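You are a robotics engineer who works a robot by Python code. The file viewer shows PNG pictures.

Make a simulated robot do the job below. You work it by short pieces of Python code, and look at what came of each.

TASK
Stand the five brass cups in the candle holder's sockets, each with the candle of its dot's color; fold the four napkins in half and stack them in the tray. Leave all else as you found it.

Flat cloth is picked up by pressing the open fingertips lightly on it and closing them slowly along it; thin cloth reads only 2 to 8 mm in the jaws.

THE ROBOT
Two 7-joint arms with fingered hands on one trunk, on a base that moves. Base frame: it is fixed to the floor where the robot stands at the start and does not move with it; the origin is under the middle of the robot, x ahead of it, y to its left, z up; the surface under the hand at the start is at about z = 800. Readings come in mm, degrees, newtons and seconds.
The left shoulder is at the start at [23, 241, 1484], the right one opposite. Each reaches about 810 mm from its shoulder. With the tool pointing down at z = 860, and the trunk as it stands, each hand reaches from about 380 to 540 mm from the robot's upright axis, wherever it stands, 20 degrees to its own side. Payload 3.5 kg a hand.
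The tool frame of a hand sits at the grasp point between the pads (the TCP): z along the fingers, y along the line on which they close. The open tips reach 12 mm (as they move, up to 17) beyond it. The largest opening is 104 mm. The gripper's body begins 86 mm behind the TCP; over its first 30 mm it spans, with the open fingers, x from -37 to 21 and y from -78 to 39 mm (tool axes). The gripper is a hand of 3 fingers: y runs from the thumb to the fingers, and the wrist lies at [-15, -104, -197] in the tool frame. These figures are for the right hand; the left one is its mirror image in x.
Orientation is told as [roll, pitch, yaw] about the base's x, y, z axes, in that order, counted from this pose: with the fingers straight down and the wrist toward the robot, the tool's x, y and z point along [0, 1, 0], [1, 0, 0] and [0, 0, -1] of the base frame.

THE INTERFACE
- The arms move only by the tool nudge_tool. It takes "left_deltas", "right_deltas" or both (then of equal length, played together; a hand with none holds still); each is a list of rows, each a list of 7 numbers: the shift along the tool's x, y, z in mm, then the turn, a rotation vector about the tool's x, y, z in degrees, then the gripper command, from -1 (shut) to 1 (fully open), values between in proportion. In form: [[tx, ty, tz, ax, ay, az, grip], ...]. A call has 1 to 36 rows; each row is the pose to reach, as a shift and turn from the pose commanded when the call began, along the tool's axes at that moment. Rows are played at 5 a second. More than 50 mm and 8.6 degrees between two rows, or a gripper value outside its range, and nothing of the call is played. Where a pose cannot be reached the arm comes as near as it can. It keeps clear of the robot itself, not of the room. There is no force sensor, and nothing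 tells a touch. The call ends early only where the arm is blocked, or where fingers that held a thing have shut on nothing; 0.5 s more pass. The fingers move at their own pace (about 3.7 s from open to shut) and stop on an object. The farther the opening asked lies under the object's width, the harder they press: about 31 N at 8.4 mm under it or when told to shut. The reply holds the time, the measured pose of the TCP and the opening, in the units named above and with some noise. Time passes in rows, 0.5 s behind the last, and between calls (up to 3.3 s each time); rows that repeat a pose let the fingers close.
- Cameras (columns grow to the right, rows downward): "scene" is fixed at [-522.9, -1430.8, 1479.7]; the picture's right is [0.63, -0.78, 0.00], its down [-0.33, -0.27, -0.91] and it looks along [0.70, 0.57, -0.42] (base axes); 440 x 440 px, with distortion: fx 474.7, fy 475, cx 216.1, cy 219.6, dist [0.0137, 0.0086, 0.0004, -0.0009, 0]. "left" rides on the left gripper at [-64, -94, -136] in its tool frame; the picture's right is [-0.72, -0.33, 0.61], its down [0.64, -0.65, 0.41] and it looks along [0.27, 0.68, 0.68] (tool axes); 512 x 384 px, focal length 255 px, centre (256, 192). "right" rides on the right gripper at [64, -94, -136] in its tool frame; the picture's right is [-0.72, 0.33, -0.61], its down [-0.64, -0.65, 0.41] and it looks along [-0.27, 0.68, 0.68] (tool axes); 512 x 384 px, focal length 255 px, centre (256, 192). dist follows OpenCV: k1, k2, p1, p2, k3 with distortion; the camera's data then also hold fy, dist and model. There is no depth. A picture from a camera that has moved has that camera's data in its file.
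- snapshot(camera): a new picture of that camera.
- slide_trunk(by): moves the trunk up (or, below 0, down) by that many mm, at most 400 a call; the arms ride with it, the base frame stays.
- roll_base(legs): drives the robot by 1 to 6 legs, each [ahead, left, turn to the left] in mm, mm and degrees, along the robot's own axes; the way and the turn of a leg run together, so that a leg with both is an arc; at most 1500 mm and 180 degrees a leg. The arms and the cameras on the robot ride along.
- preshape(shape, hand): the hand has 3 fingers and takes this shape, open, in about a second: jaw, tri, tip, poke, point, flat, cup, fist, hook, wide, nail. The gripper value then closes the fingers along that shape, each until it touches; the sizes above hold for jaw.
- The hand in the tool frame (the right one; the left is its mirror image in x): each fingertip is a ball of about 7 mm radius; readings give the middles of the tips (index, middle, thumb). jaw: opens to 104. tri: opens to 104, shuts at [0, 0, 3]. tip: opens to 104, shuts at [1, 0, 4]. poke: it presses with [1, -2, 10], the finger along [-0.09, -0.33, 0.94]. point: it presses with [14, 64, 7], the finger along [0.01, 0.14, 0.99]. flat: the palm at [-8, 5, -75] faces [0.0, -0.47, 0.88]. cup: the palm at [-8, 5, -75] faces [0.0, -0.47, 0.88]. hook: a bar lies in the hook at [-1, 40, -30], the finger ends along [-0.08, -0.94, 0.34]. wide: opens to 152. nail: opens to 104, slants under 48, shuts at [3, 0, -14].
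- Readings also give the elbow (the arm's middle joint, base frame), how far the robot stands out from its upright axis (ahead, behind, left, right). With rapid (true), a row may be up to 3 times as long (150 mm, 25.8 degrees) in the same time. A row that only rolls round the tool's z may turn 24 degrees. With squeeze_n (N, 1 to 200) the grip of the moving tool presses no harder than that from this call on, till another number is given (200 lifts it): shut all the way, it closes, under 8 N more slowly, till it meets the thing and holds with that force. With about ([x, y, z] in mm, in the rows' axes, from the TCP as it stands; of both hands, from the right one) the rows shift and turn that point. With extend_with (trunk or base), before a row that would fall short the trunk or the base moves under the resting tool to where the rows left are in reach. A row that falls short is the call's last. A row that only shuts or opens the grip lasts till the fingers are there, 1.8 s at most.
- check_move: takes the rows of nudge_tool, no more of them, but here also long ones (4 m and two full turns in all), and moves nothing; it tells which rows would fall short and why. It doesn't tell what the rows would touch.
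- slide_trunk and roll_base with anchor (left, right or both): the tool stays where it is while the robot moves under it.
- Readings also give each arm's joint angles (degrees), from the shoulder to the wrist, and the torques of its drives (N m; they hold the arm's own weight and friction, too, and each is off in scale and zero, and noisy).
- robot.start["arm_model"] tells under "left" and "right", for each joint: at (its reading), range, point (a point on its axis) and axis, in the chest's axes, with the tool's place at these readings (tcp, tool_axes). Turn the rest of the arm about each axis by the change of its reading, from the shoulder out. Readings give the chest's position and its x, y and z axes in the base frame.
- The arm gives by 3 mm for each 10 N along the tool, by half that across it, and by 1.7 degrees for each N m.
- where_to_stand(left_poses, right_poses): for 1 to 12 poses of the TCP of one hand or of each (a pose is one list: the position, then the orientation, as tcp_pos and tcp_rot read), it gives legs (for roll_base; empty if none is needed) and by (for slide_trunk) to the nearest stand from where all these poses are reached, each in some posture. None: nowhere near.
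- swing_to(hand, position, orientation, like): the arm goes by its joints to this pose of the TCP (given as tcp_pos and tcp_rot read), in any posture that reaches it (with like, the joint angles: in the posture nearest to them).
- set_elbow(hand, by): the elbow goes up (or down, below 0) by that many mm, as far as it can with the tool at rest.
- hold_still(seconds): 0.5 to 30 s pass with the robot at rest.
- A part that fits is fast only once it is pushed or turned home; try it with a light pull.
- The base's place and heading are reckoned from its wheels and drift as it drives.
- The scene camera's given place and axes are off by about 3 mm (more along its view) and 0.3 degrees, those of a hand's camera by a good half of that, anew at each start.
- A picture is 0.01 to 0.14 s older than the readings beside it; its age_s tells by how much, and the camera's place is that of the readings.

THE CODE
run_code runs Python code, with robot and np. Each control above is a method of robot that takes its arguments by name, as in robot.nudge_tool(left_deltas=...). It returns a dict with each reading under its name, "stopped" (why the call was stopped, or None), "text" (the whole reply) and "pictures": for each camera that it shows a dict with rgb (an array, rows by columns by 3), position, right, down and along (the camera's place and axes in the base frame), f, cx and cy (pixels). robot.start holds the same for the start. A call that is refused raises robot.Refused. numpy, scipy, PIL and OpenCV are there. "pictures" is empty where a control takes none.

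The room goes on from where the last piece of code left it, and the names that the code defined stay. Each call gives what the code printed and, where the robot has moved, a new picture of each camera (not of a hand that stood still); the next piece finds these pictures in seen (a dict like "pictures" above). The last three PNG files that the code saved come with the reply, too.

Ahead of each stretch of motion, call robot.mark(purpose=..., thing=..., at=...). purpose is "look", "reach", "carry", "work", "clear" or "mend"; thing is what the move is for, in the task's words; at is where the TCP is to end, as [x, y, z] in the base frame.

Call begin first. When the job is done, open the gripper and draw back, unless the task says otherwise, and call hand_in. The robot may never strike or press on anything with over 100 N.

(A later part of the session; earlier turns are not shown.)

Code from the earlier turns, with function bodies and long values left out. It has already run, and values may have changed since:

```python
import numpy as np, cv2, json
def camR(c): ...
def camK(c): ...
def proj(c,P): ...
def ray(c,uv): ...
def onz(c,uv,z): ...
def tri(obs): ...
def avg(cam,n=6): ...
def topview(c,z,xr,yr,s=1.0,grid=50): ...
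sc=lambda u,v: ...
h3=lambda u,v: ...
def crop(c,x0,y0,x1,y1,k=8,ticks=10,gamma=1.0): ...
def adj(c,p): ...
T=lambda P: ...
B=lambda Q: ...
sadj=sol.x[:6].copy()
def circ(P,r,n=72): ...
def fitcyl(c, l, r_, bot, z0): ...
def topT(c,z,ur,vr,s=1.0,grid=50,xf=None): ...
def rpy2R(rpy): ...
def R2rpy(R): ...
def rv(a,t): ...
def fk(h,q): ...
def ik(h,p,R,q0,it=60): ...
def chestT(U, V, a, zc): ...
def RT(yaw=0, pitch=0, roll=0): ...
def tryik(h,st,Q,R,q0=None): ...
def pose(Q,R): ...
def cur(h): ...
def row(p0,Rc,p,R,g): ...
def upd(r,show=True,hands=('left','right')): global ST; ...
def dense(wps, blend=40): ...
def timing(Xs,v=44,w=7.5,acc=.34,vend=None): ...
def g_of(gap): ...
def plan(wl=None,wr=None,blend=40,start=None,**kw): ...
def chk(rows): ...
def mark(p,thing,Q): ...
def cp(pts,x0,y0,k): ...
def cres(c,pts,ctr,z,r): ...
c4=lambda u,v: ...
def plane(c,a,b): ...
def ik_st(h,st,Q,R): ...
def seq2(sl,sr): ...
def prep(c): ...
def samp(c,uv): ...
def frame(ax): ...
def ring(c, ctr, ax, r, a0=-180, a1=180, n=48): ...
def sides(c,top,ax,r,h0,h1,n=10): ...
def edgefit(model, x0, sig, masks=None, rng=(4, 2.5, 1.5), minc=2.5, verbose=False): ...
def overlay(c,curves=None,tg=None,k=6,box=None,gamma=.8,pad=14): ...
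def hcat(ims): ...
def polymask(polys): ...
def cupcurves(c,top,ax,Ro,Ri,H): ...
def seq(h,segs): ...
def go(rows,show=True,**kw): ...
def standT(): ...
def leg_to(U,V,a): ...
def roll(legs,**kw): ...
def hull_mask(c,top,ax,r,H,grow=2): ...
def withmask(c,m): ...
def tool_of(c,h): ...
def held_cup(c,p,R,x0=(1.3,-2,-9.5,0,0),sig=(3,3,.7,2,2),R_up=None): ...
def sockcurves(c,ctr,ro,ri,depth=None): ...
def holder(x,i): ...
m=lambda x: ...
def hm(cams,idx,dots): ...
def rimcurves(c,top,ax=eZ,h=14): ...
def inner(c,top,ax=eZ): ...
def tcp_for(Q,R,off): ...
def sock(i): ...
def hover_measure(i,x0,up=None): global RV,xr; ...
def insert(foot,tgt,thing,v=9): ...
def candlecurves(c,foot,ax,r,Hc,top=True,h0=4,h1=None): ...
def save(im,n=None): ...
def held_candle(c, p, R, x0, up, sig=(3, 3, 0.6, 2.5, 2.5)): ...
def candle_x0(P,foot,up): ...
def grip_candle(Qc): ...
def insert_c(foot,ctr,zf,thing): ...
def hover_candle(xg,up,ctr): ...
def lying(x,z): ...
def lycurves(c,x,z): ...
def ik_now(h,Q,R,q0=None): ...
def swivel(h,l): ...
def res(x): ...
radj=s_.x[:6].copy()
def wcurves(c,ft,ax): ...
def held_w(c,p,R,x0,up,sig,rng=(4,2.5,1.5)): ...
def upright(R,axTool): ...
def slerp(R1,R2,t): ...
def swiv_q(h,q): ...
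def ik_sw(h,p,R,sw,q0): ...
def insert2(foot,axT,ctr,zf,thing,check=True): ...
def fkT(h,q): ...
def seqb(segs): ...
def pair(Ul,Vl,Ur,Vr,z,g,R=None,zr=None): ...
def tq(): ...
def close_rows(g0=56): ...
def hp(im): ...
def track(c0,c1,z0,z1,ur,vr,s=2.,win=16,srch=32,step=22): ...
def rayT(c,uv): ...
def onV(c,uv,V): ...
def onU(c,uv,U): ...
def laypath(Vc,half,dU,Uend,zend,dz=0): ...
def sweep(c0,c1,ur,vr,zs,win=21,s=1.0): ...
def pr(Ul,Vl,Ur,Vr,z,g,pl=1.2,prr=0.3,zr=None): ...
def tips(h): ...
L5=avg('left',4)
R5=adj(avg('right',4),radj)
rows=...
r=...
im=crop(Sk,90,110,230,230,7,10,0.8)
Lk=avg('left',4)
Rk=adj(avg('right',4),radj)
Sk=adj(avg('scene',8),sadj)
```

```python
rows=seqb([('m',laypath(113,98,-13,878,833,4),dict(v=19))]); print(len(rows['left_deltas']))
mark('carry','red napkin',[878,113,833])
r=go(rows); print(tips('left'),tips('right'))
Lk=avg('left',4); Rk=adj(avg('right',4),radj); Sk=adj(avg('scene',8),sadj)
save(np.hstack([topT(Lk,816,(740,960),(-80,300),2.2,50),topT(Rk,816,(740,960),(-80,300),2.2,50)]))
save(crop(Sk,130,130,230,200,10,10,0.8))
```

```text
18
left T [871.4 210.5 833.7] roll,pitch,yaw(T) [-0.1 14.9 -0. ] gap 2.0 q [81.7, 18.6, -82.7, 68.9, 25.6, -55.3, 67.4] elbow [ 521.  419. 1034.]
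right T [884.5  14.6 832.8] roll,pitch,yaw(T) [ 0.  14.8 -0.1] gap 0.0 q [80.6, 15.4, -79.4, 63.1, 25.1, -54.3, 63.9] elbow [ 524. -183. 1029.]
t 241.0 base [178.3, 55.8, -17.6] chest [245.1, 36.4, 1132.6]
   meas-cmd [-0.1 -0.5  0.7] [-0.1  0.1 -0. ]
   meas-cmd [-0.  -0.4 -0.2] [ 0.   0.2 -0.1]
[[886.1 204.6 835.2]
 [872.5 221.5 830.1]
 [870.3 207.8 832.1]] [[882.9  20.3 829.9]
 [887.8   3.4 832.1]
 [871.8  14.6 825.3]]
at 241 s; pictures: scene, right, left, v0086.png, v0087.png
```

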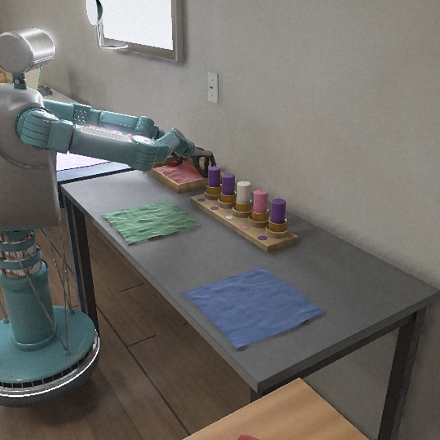

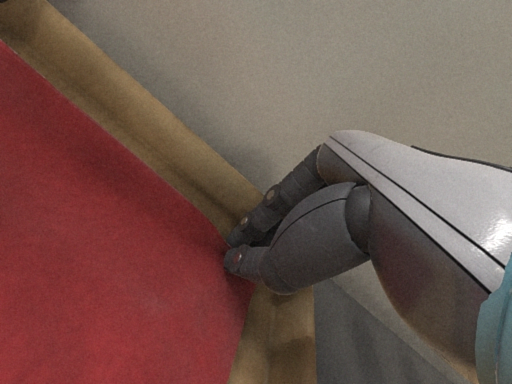

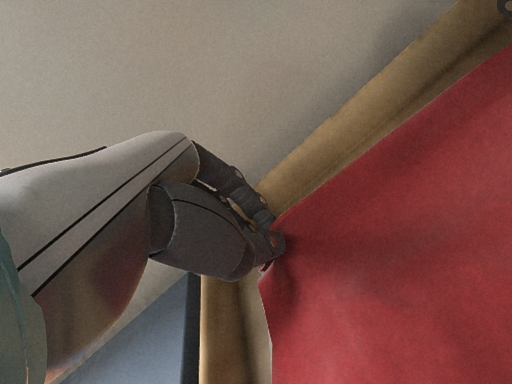

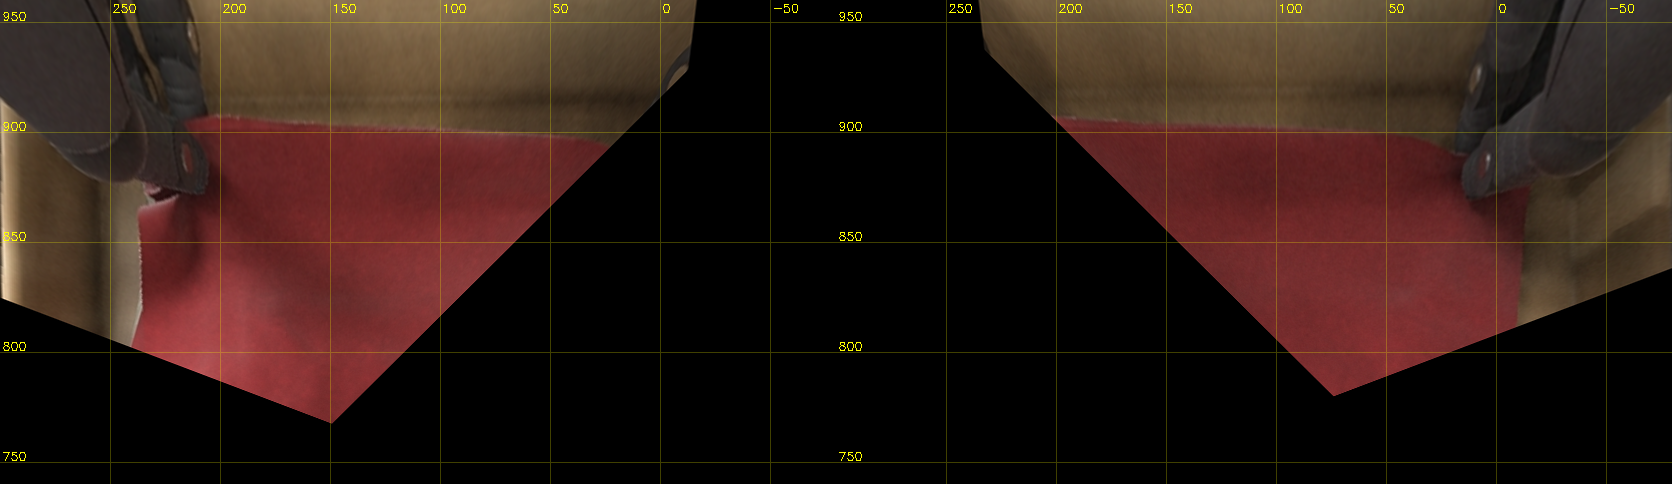

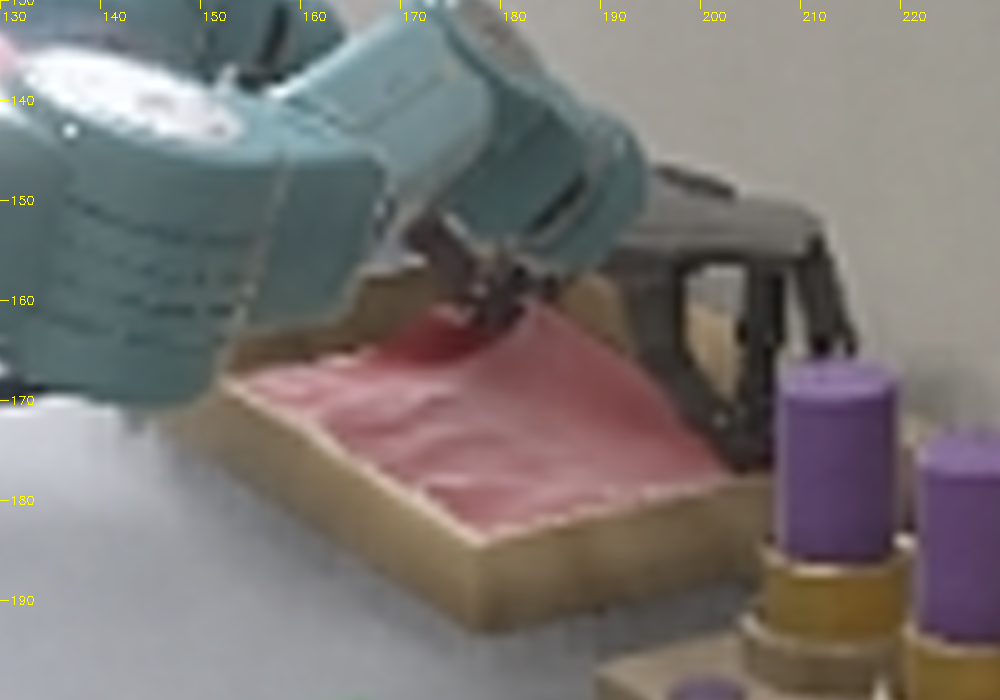

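```python
mark('clear','red napkin',[700,100,960])
g1=g_of(28)
rows=seqb([('g',g1),
           ('m',[pair(878,211,886,15,866,g1,RT(0,14)),pair(845,209,850,11,930,g_of(34),RT(0,11)),pair(700,204,700,9,960,g_of(43),RT(0,4))],dict(v=36,blend=30))])
r=go(rows)
Lk=avg('left',6); Rk=adj(avg('right',6),radj); Sk=adj(avg('scene',8),sadj)
save(np.hstack([topT(Lk,814,(680,980),(-80,300),2.2,50),topT(Rk,814,(680,980),(-80,300),2.2,50)]))
save(crop(Sk,130,130,230,200,10,10,0.8))
```

```text
left T [699.9 204.4 960.2] roll,pitch,yaw(T) [-0.1  4.2 -0.2] gap 41.2 q [93.2, 31.9, -76.6, 114.1, 46.9, -92.4, 75.9] elbow [ 510.  486. 1097.]
right T [699.1   8.6 960.8] roll,pitch,yaw(T) [-0.2  4.1  0.1] gap 41.9 q [90.4, 32.4, -73.1, 114.9, 45.6, -94.6, 73.9] elbow [ 510. -269. 1085.]
t 244.5 base [178.3, 55.8, -17.6] chest [245.3, 36.4, 1131.7]
   meas-cmd [-0.1  0.4  0.2] [-0.1 -0.2 -0.2]
   meas-cmd [-0.9 -0.4  0.8] [-0.2 -0.1  0.1]
at 244 s; pictures: scene, right, left, v0088.png, v0089.png
```

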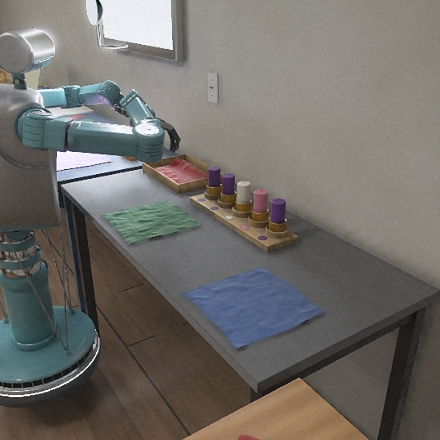

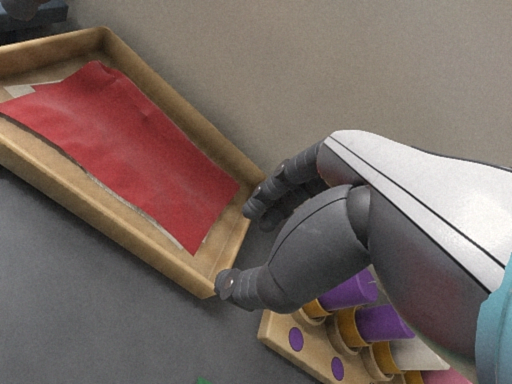

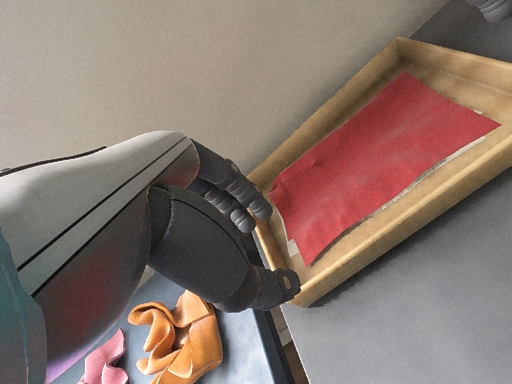

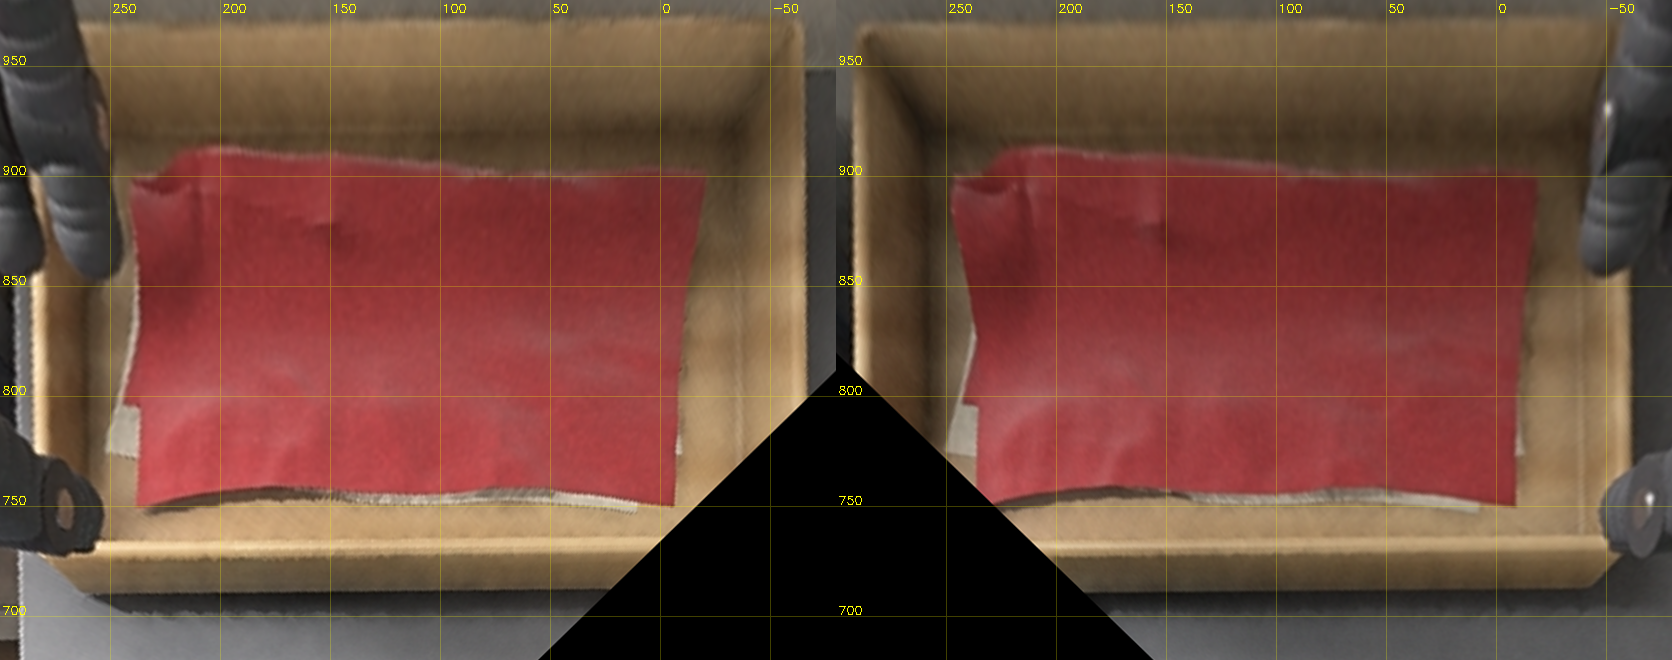

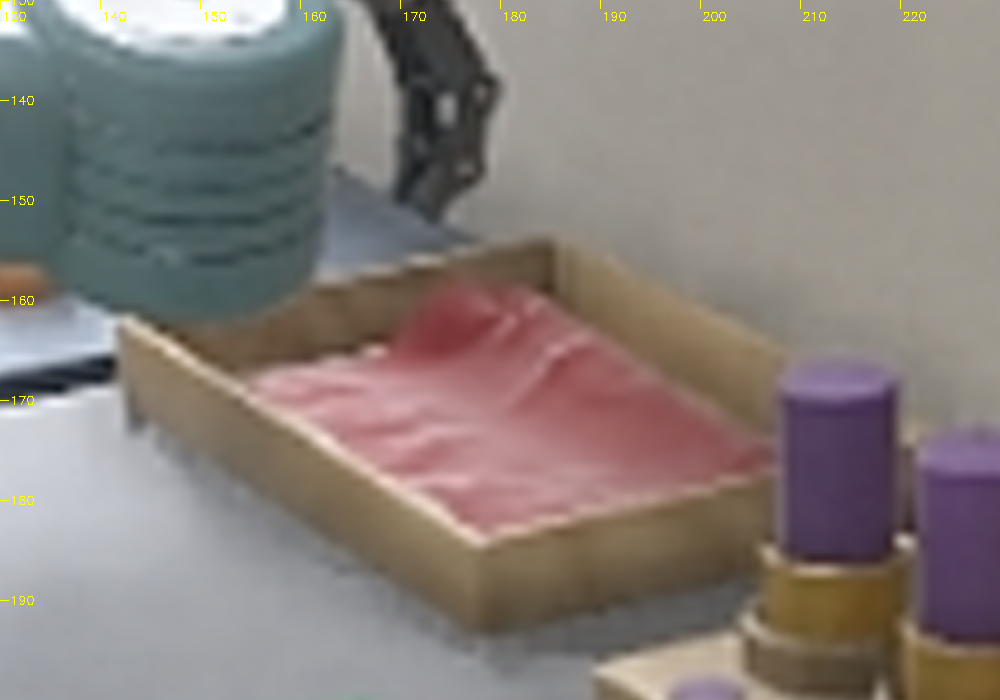

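```python
Lk=avg('left',12); Rk=adj(avg('right',12),radj)
save(np.hstack([crop(Lk,255,140,385,280,6.5,10,.75),crop(Rk,0,45,150,185,6.5,10,.75)]))
save(np.hstack([crop(Lk,385,60,512,180,6.5,10,.75),crop(Rk,130,140,260,260,6.5,10,.75)]))
Z,C=sweep(Lk,Rk,(740,920),(-30,260),np.arange(800,850,1.),19)
print('   ',np.arange(260,-30,-15)-8)
for i in range(10,180,10): print(920-i,np.where(C[i,8::15]>.55,Z[i,8::15]-800,-1).astype(int))
```

```text
[252 237 222 207 192 177 162 147 132 117 102  87  72  57  42  27  12  -3 -18 -33]
910 [ 7 41 45 22 22 22 25 19 18 17 16 14  5 26 13  9  7  0 28]
900 [10 14 26 30 25 22 28 24 21 21 22 22  7 22 21 22 10 10 27]
890 [47 15 26 35 30 25 30 28 22 21 26 29 18 31 29 17 18 19 15]
880 [19 20 30 32 36 33 23 32 31 29 29 26 26 39 26 26 48 22 15]
870 [37 24 30 30 26 26 31 31 39 38 37 34 35 35 35 36 49 22 10]
860 [46 -1 33 24 25 23 26 20 49 47 46 39  7 44 44 45  9  7 11]
850 [ 9 31 27 15 13  9  9 24  7  8  7 48 10  7  6 11 10  9  0]
840 [ 6 22 24 13  7  7  8  7  8  6  7  4  6  4  5  5  6  9  2]
830 [ 6  6 21  9  7  6  8  9  6  3  6  6  6  8  7  8  6  2  4]
820 [ 7  7 19  0  9 12 14  8  7  8  4  6  9 12 12 11  9  5  1]
810 [ 8  8  6 10 11 14 24 10 12 10  7  7  5 25 10 12  9  8  5]
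800 [ 7  9 12 13 11  9  8  9 12  8  9 10  9  7 10  8 11  0  9]
790 [ 6 11 14 14 10 10 12  9 10  9  8 10 10  7  7 31 11  9  7]
780 [10 13 14 12 11 12 13  9  9  9  7  9  9  0  7  0  7  8  7]
770 [-1 -1  9 12 13 15  4  9  8  7  7 10 12 12 10  6  3  0  4]
760 [-1 -1 12 17 19 21 21  4 25 23 15  6 26 28 26  9  6  4  3]
750 [-1 -1 -1 22 26 28  0  0  0 35 15  6  0 35 22  9  7  8 -1]
at 244 s; pictures: v0090.png, v0091.png
```

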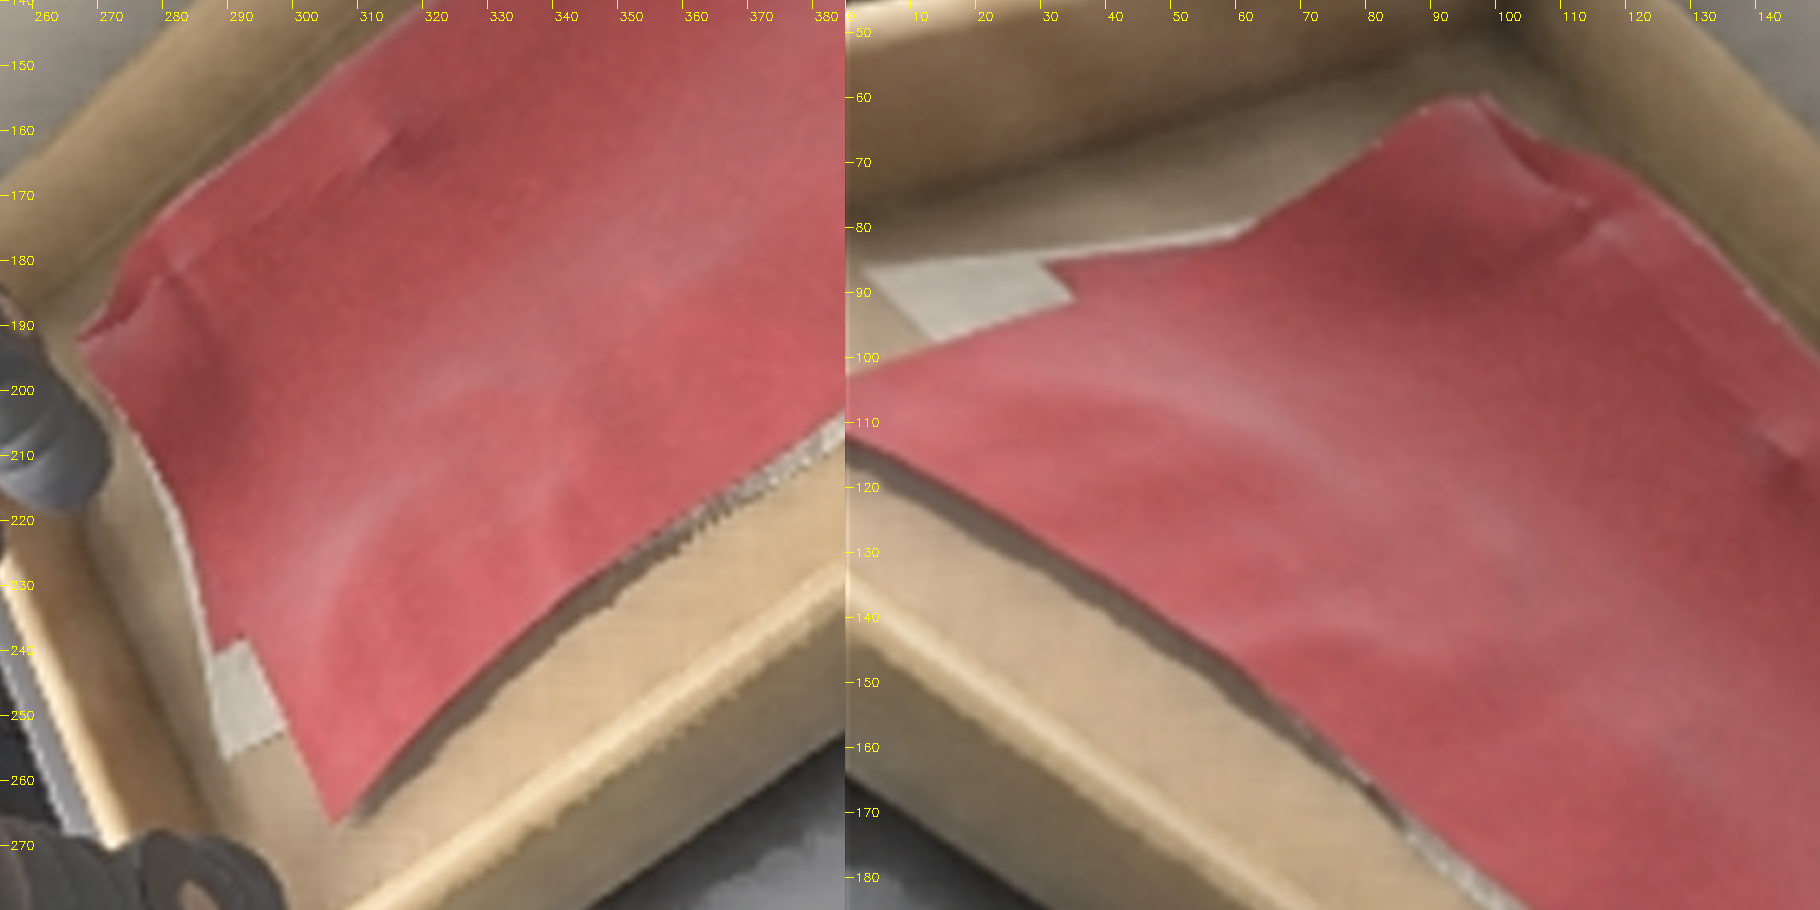

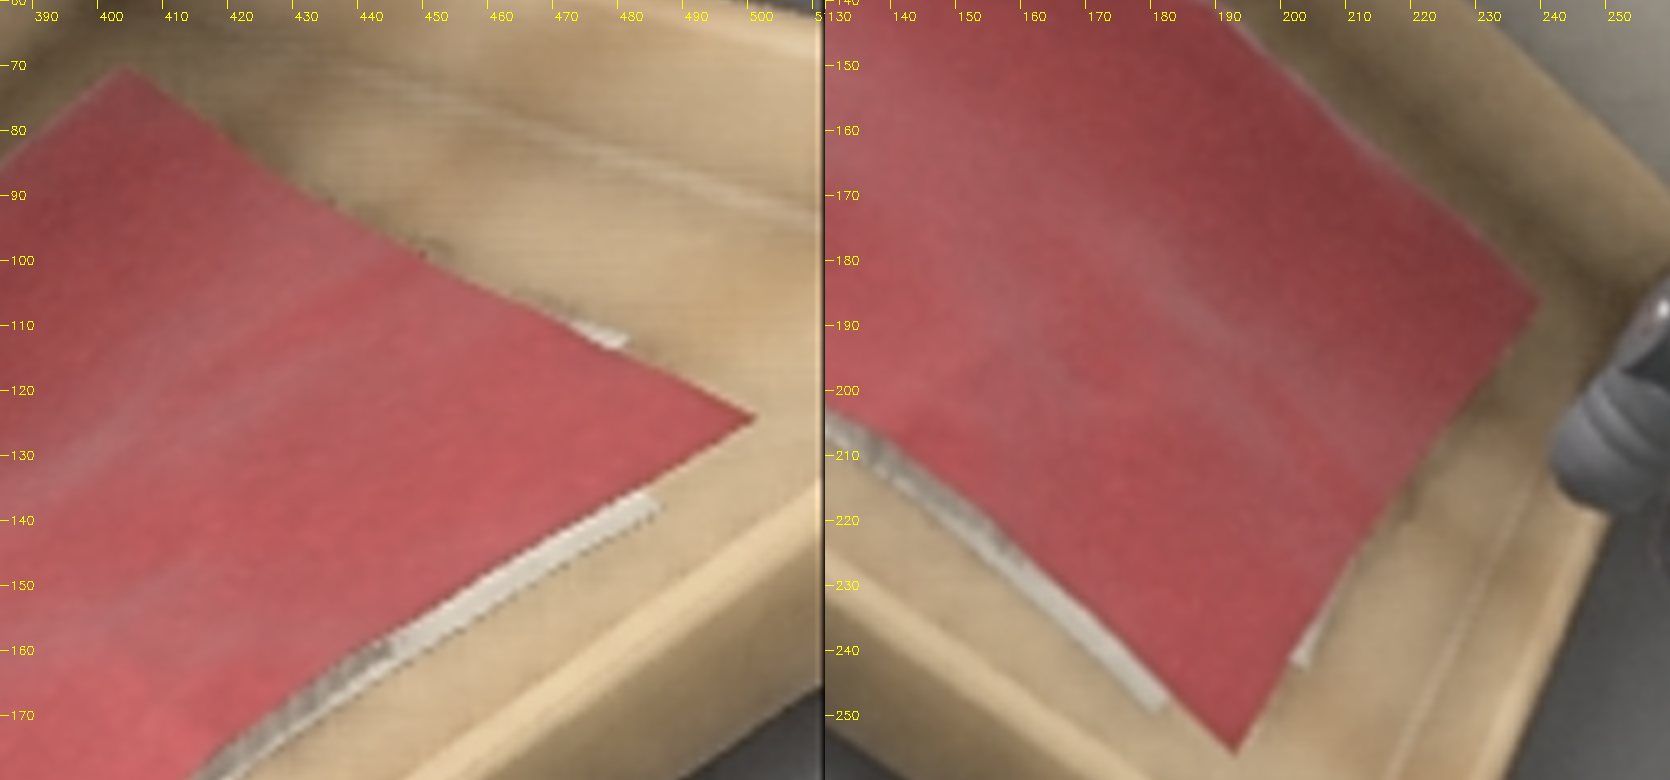

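```python
for n,a,b in [('top R',(501.7,124.3),(193,256.5)),('fold R',(404,70),(240,186)),('beige top R',(481.7,112.5),(204,243.3)),('beige bot R',(487,138.7),(180,250)),
  ('bot L',(287.6,241),(29.5,85.3)),('beige bot L',(289.7,257.2),(2.3,86)),('pleat tip',(266.5,192.3),(97.5,59.7)),('pleat root',(281,181.5),(115.5,77.5)),('dimple',(316,161),(146,116))]:
    P,e=tri([(Lk,a),(Rk,b)]); print(n,T(P).round(1),np.round(e,1).tolist())
print('top L',T(onz(Lk,(306.3,267),811)).round())
for uv in[(175,158),(179.5,159.5),(182,158.7),(169,165)]:
    print(uv,[onV(Sk,uv,V).round() for V in(240,215)])
```

```text
top R [756.  -12.4 802.4] [[0.1, 0.1], [0.0, -0.1]]
fold R [890.7 -15.6 823. ] [[0.2, 0.2], [0.2, -0.2]]
beige top R [783.4 -17.7 798.1] [[0.1, 0.1], [0.0, -0.1]]
beige bot R [753.    5.9 801.8] [[0.1, 0.1], [0.1, -0.1]]
bot L [801.5 247.8 806.8] [[-0.0, -0.0], [-0.0, 0.0]]
beige bot L [778.4 254.8 808.2] [[-0.2, -0.3], [-0.4, 0.3]]
pleat tip [875.7 233.2 834.8] [[-0.0, -0.0], [-0.1, 0.1]]
pleat root [873.7 205.2 834.1] [[-0.1, -0.2], [-0.2, 0.2]]
dimple [862.1 147.6 829.8] [[-0.0, -0.0], [-0.0, 0.0]]
top L [751. 239. 811.]
(175, 158) [array([868., 240., 842.]), array([855., 215., 851.])]
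(179.5, 159.5) [array([890., 240., 831.]), array([877., 215., 840.])]
(182, 158.7) [array([903., 240., 832.]), array([889., 215., 842.])]
(169, 165) [array([837., 240., 815.]), array([825., 215., 825.])]
at 244 s; pictures: none, as the robot has not moved
```

```python
R8=RT(0,8)
rows=seqb([('m',[pair(790,216,795,36,900,-1,R8),pair(846,220,853,40,846,-1,R8)],dict(v=30,blend=50,vend=.2)),('g',-1)])
r=chk(rows)
rows2=None
```

```text
{'left_deltas': 12, 'right_deltas': 12}
every row is in reach
left fingertips at the last pose, as now bent (base frame): [[898.0, -60.0, 846.0], [903.0, -44.0, 846.0], [846.0, -36.0, 839.0]]
right fingertips at the last pose, as now bent (base frame): [[853.0, -223.0, 846.0], [848.0, -239.0, 846.0], [798.0, -211.0, 839.0]]
at 244 s; pictures: scene
```

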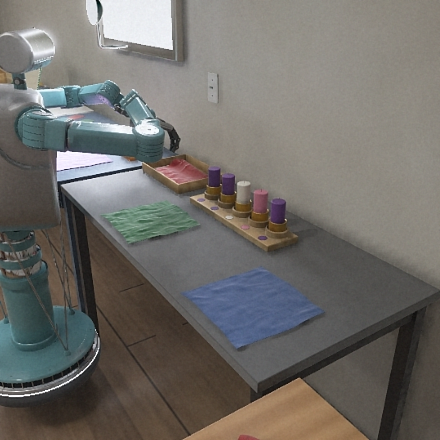

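```python
mark('mend','red napkin',[850,130,848])
rows=seqb([('m',[pair(790,216,795,36,902,-1,R8),pair(846,220,853,40,848,-1,R8)],dict(v=30,blend=50,vend=.2))])
for k in rows:
    for x in rows[k]: x[6]=-1.0
r=go(rows,squeeze_n=20); print(tips('left'),tips('right'))
La=avg('left',6); Ra=adj(avg('right',6),radj)
save(np.hstack([crop(La,112,100,512,384,2.1,20,.7),crop(Ra,0,100,400,384,2.1,20,.7)]))
```

```text
left T [845.6 219.8 848. ] roll,pitch,yaw(T) [ 0.1  8.1 -0.1] gap 0.0 q [84.0, 21.7, -81.6, 74.3, 35.3, -62.0, 62.3] elbow [ 520.  436. 1048.]
right T [852.6  40.4 848. ] roll,pitch,yaw(T) [-0.   7.8 -0. ] gap 0.0 q [83.2, 14.1, -79.0, 67.4, 33.2, -63.5, 61.5] elbow [ 529. -177. 1043.]
t 247.2 base [178.3, 55.8, -17.6] chest [244.7, 36.6, 1133.4]
   meas-cmd [-0.4 -0.2  0. ] [ 0.1 -0.1 -0.1]
   meas-cmd [-0.4  0.4  0. ] [-0.   0.2  0. ]
[[847.  213.6 844.6]
 [849.9 231.4 845.4]
 [838.5 221.1 843.3]] [[856.2  46.1 844.5]
 [856.   30.1 845. ]
 [846.2  39.8 845.5]]
at 248 s; pictures: scene, right, left, v0092.png
```

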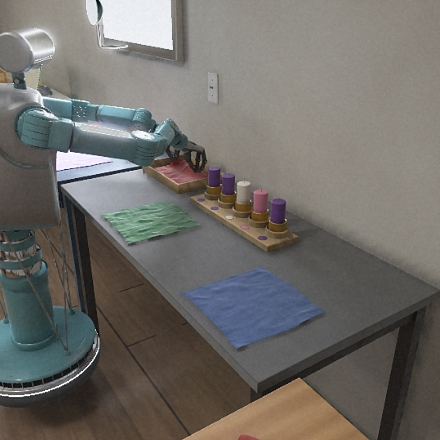

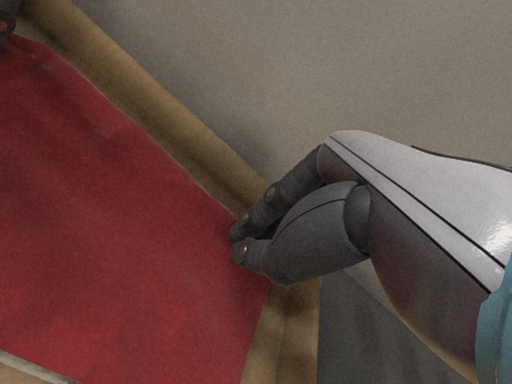

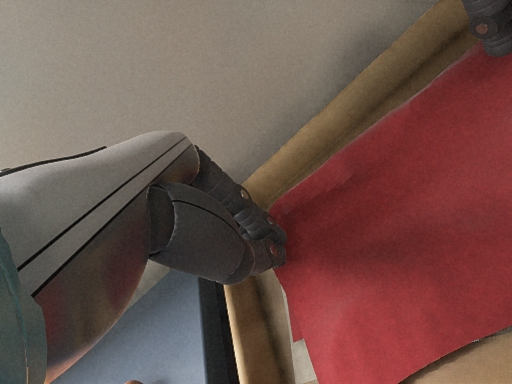

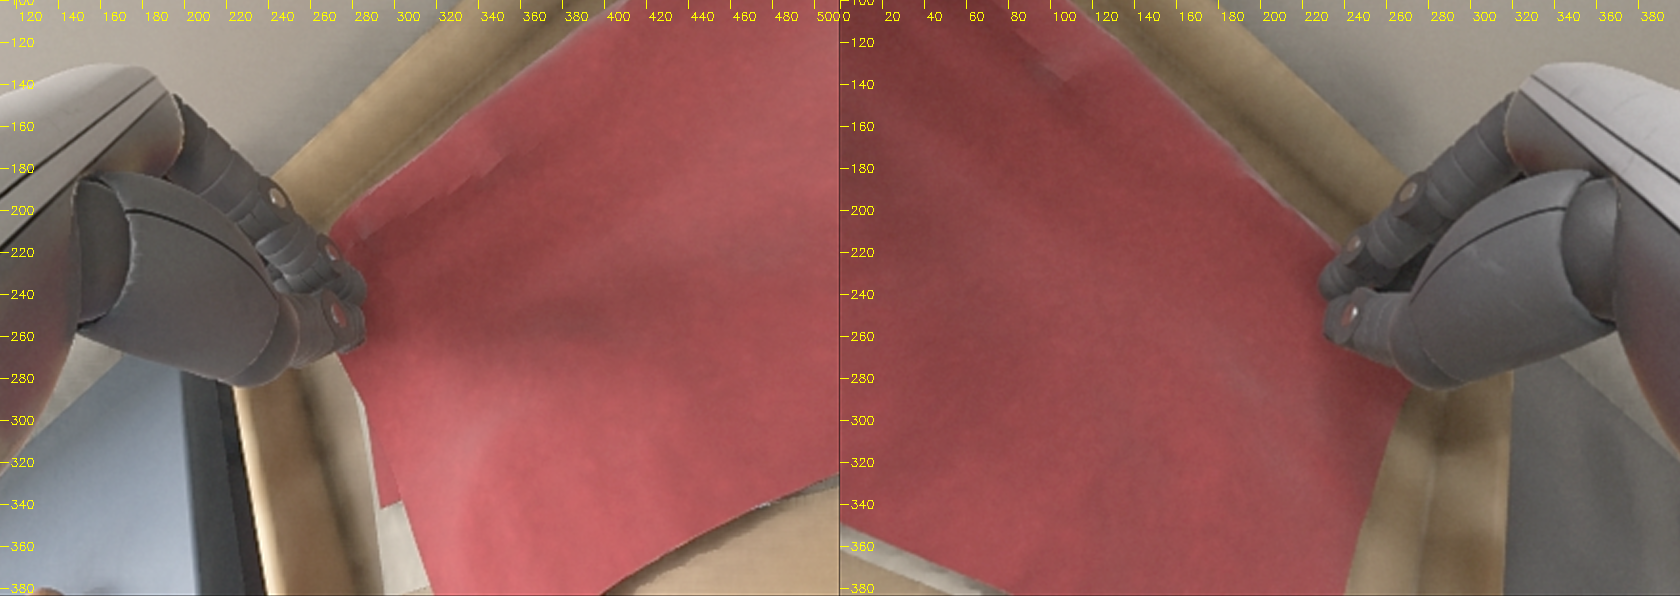

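```python
rows=seqb([('m',[pair(860,220,866,40,833,-1,R8),pair(884,220,878,40,824,-1,R8)],dict(v=9,blend=15))])
r=go(rows); print(tips('left'),tips('right'))
Lb=avg('left',6); Rb=adj(avg('right',6),radj); Sk=adj(avg('scene',8),sadj)
save(np.vstack([np.hstack([topT(a,811,(740,940),(-40,280),2.6,25),topT(b,811,(740,940),(-40,280),2.6,25)]) for a,b in((La,Ra),(Lb,Rb))]))
save(crop(Sk,130,130,230,200,10,10,0.8))
```

```text
left T [883.6 220.4 824.6] roll,pitch,yaw(T) [ 0.1  8.1 -0.1] gap 0.0 q [83.2, 14.3, -80.9, 56.3, 37.2, -53.1, 55.2] elbow [ 528.  397. 1042.]
right T [877.1  40.  824.2] roll,pitch,yaw(T) [-0.   7.8 -0. ] gap 0.0 q [82.2, 9.0, -78.8, 54.4, 33.6, -56.2, 57.3] elbow [ 530. -150. 1037.]
t 249.7 base [178.3, 55.8, -17.6] chest [244.7, 36.6, 1133.4]
   meas-cmd [-0.4  0.4  0.6] [ 0.1 -0.1 -0.1]
   meas-cmd [-0.9 -0.   0.2] [0.  0.2 0. ]
[[880.5 214.8 822. ]
 [887.9 232.  822. ]
 [882.4 225.2 824.2]] [[878.8  47.8 821.7]
 [880.5  30.5 821.7]
 [875.4  38.5 823.2]]
at 250 s; pictures: scene, right, left, v0093.png, v0094.png
```

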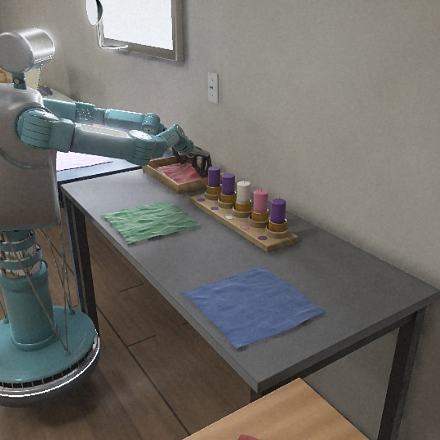

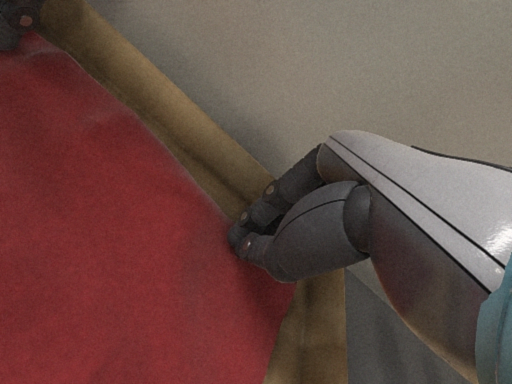

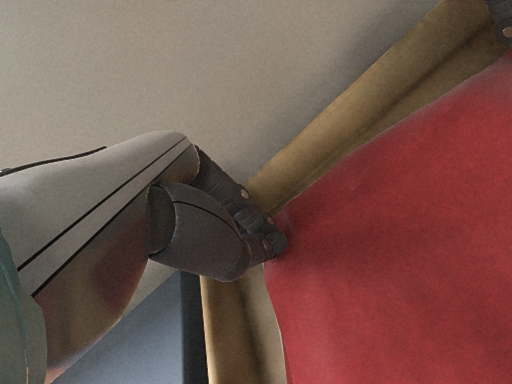

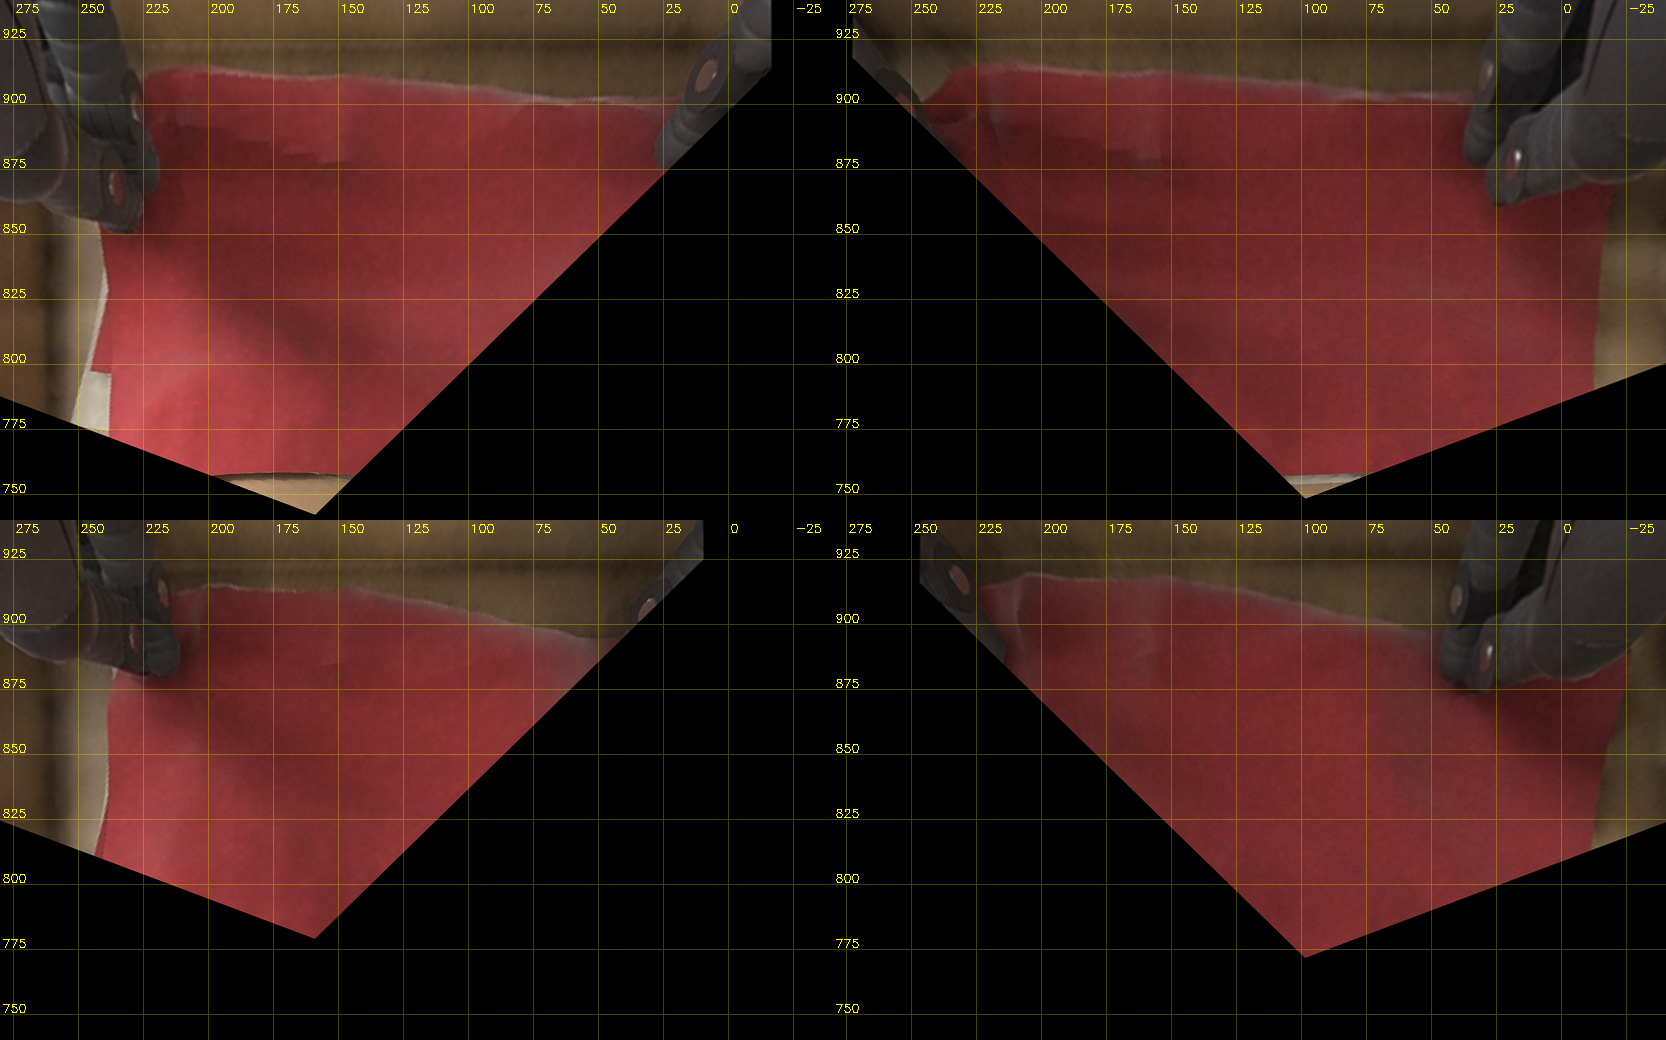

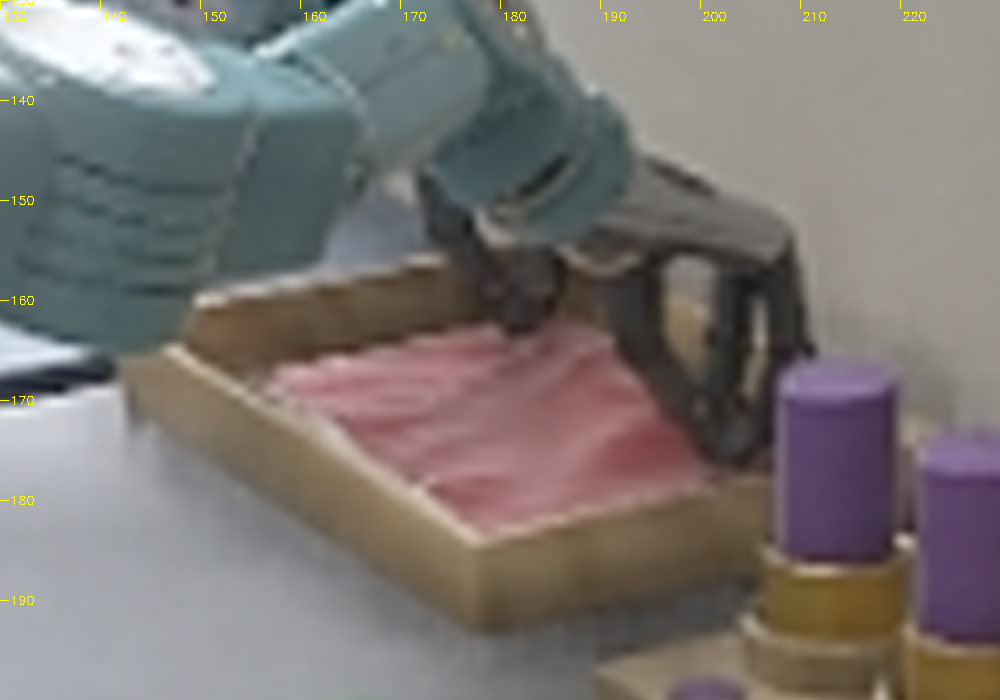

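```python
Sb=adj(avg('scene',16),sadj)
save(crop(Sb,148,155,192,187,24,5,0.8))
def hpv(c,z,ur,vr,s=3):
    A=topT(c,z,ur,vr,s,0).astype(np.float32)[...,0]
    a=cv2.GaussianBlur(A,(0,0),1.5)-cv2.GaussianBlur(A,(0,0),14)
    return np.clip(128+a*25,0,255).astype(np.uint8)
ur,vr=(770,920),(90,260)
a,b=hpv(La,811,ur,vr,4),hpv(Lb,811,ur,vr,4)
save(np.hstack([a,b]))
for (U,V) in[(815,215),(810,185),(810,160),(830,225),(830,140)]:
    r0,c0=int((ur[1]-U)*4),int((vr[1]-V)*4); w=44
    t=b[r0-w:r0+w,c0-w:c0+w]; m=cv2.matchTemplate(a[r0-w-20:r0+w+110,max(c0-w-30,0):c0+w+30],t,cv2.TM_CCOEFF_NORMED); _,mx,_,l=cv2.minMaxLoc(m)
    print(U,V,'moved dU',(l[1]-20)/4,'dV',(l[0]-30)/4,round(mx,2))
```

```text
815 215 moved dU 11.5 dV 2.0 0.38
810 185 moved dU 9.5 dV 2.0 0.78
810 160 moved dU 7.75 dV 2.25 0.73
830 225 moved dU 11.75 dV 0.75 0.79
830 140 moved dU 7.5 dV 1.25 0.48
at 250 s; pictures: v0095.png, v0096.png
```

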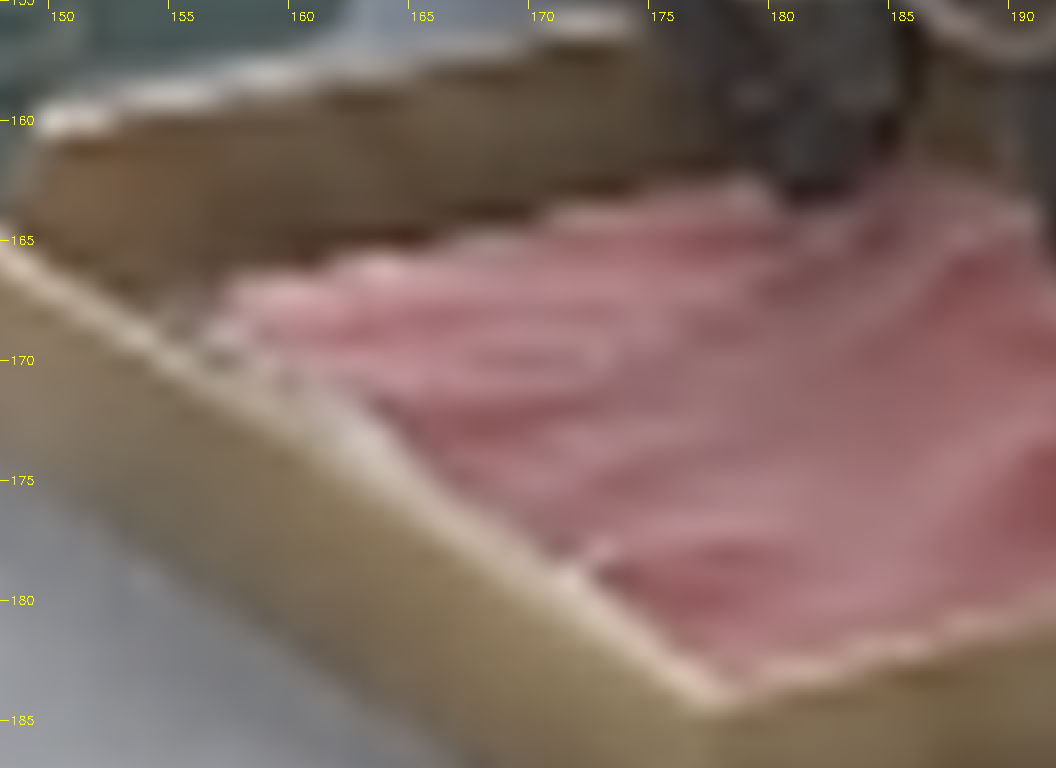

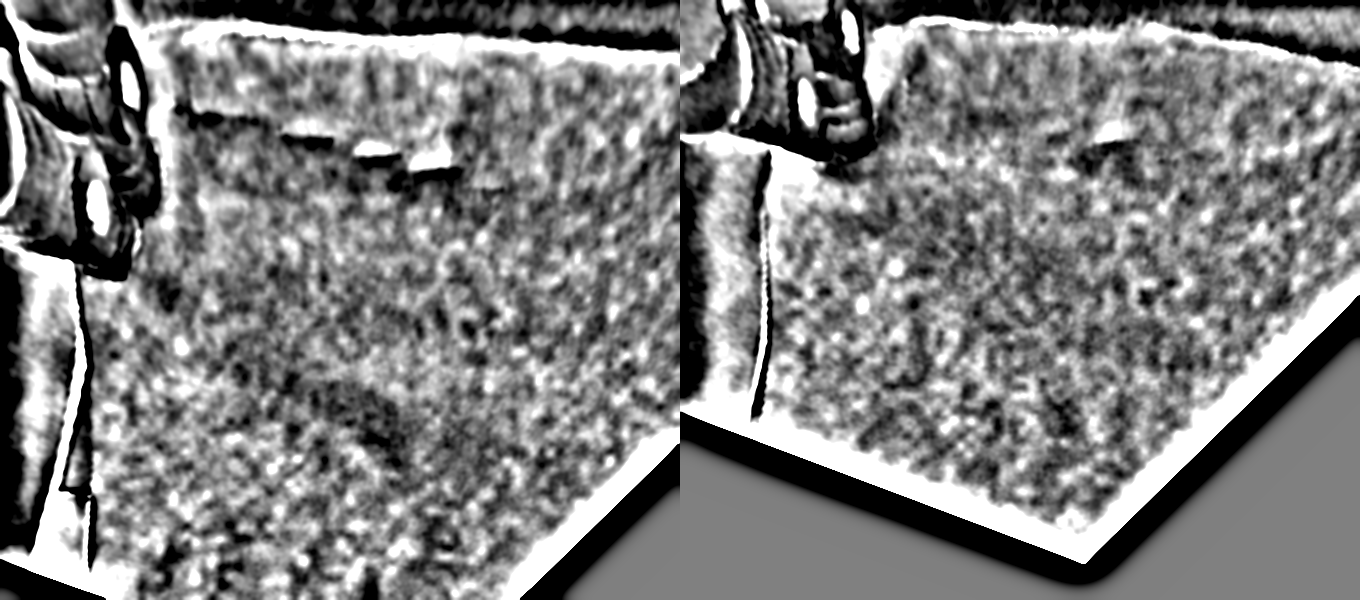

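```python
g=g_of(43)
rows=seqb([('m',[pair(892,220,880,40,824.5,-1,R8)],dict(v=6)),
           ('m',[pair(893,219,881,38,858,-1,R8),pair(850,213,845,24,925,g_of(20),R8),pair(700,204,700,9,960,g,RT(0,4))],dict(v=36,blend=30))])
r=go(rows)
Lk=avg('left',8); Rk=adj(avg('right',8),radj); Sk=adj(avg('scene',8),sadj)
save(np.hstack([topT(Lk,811,(700,950),(-80,300),2.2,25),topT(Rk,811,(700,950),(-80,300),2.2,25)]))
save(crop(Sk,130,130,230,200,10,10,0.8))
```

```text
left T [699.6 203.9 960.7] roll,pitch,yaw(T) [ 0.1  4.3 -0. ] gap 41.6 q [93.7, 31.7, -77.3, 114.1, 46.9, -92.3, 76.4] elbow [ 511.  485. 1100.]
right T [700.1   8.3 960.2] roll,pitch,yaw(T) [ 0.   4.2 -0. ] gap 41.3 q [90.5, 32.6, -73.6, 114.8, 45.5, -94.0, 74.3] elbow [ 509. -270. 1087.]
t 253.0 base [178.3, 55.8, -17.6] chest [245.0, 36.5, 1132.5]
   meas-cmd [-0.4 -0.1  0.7] [ 0.1 -0.3  0. ]
   meas-cmd [ 0.1 -0.7  0.2] [ 0.  -0.2  0. ]
at 253 s; pictures: scene, right, left, v0097.png, v0098.png
```

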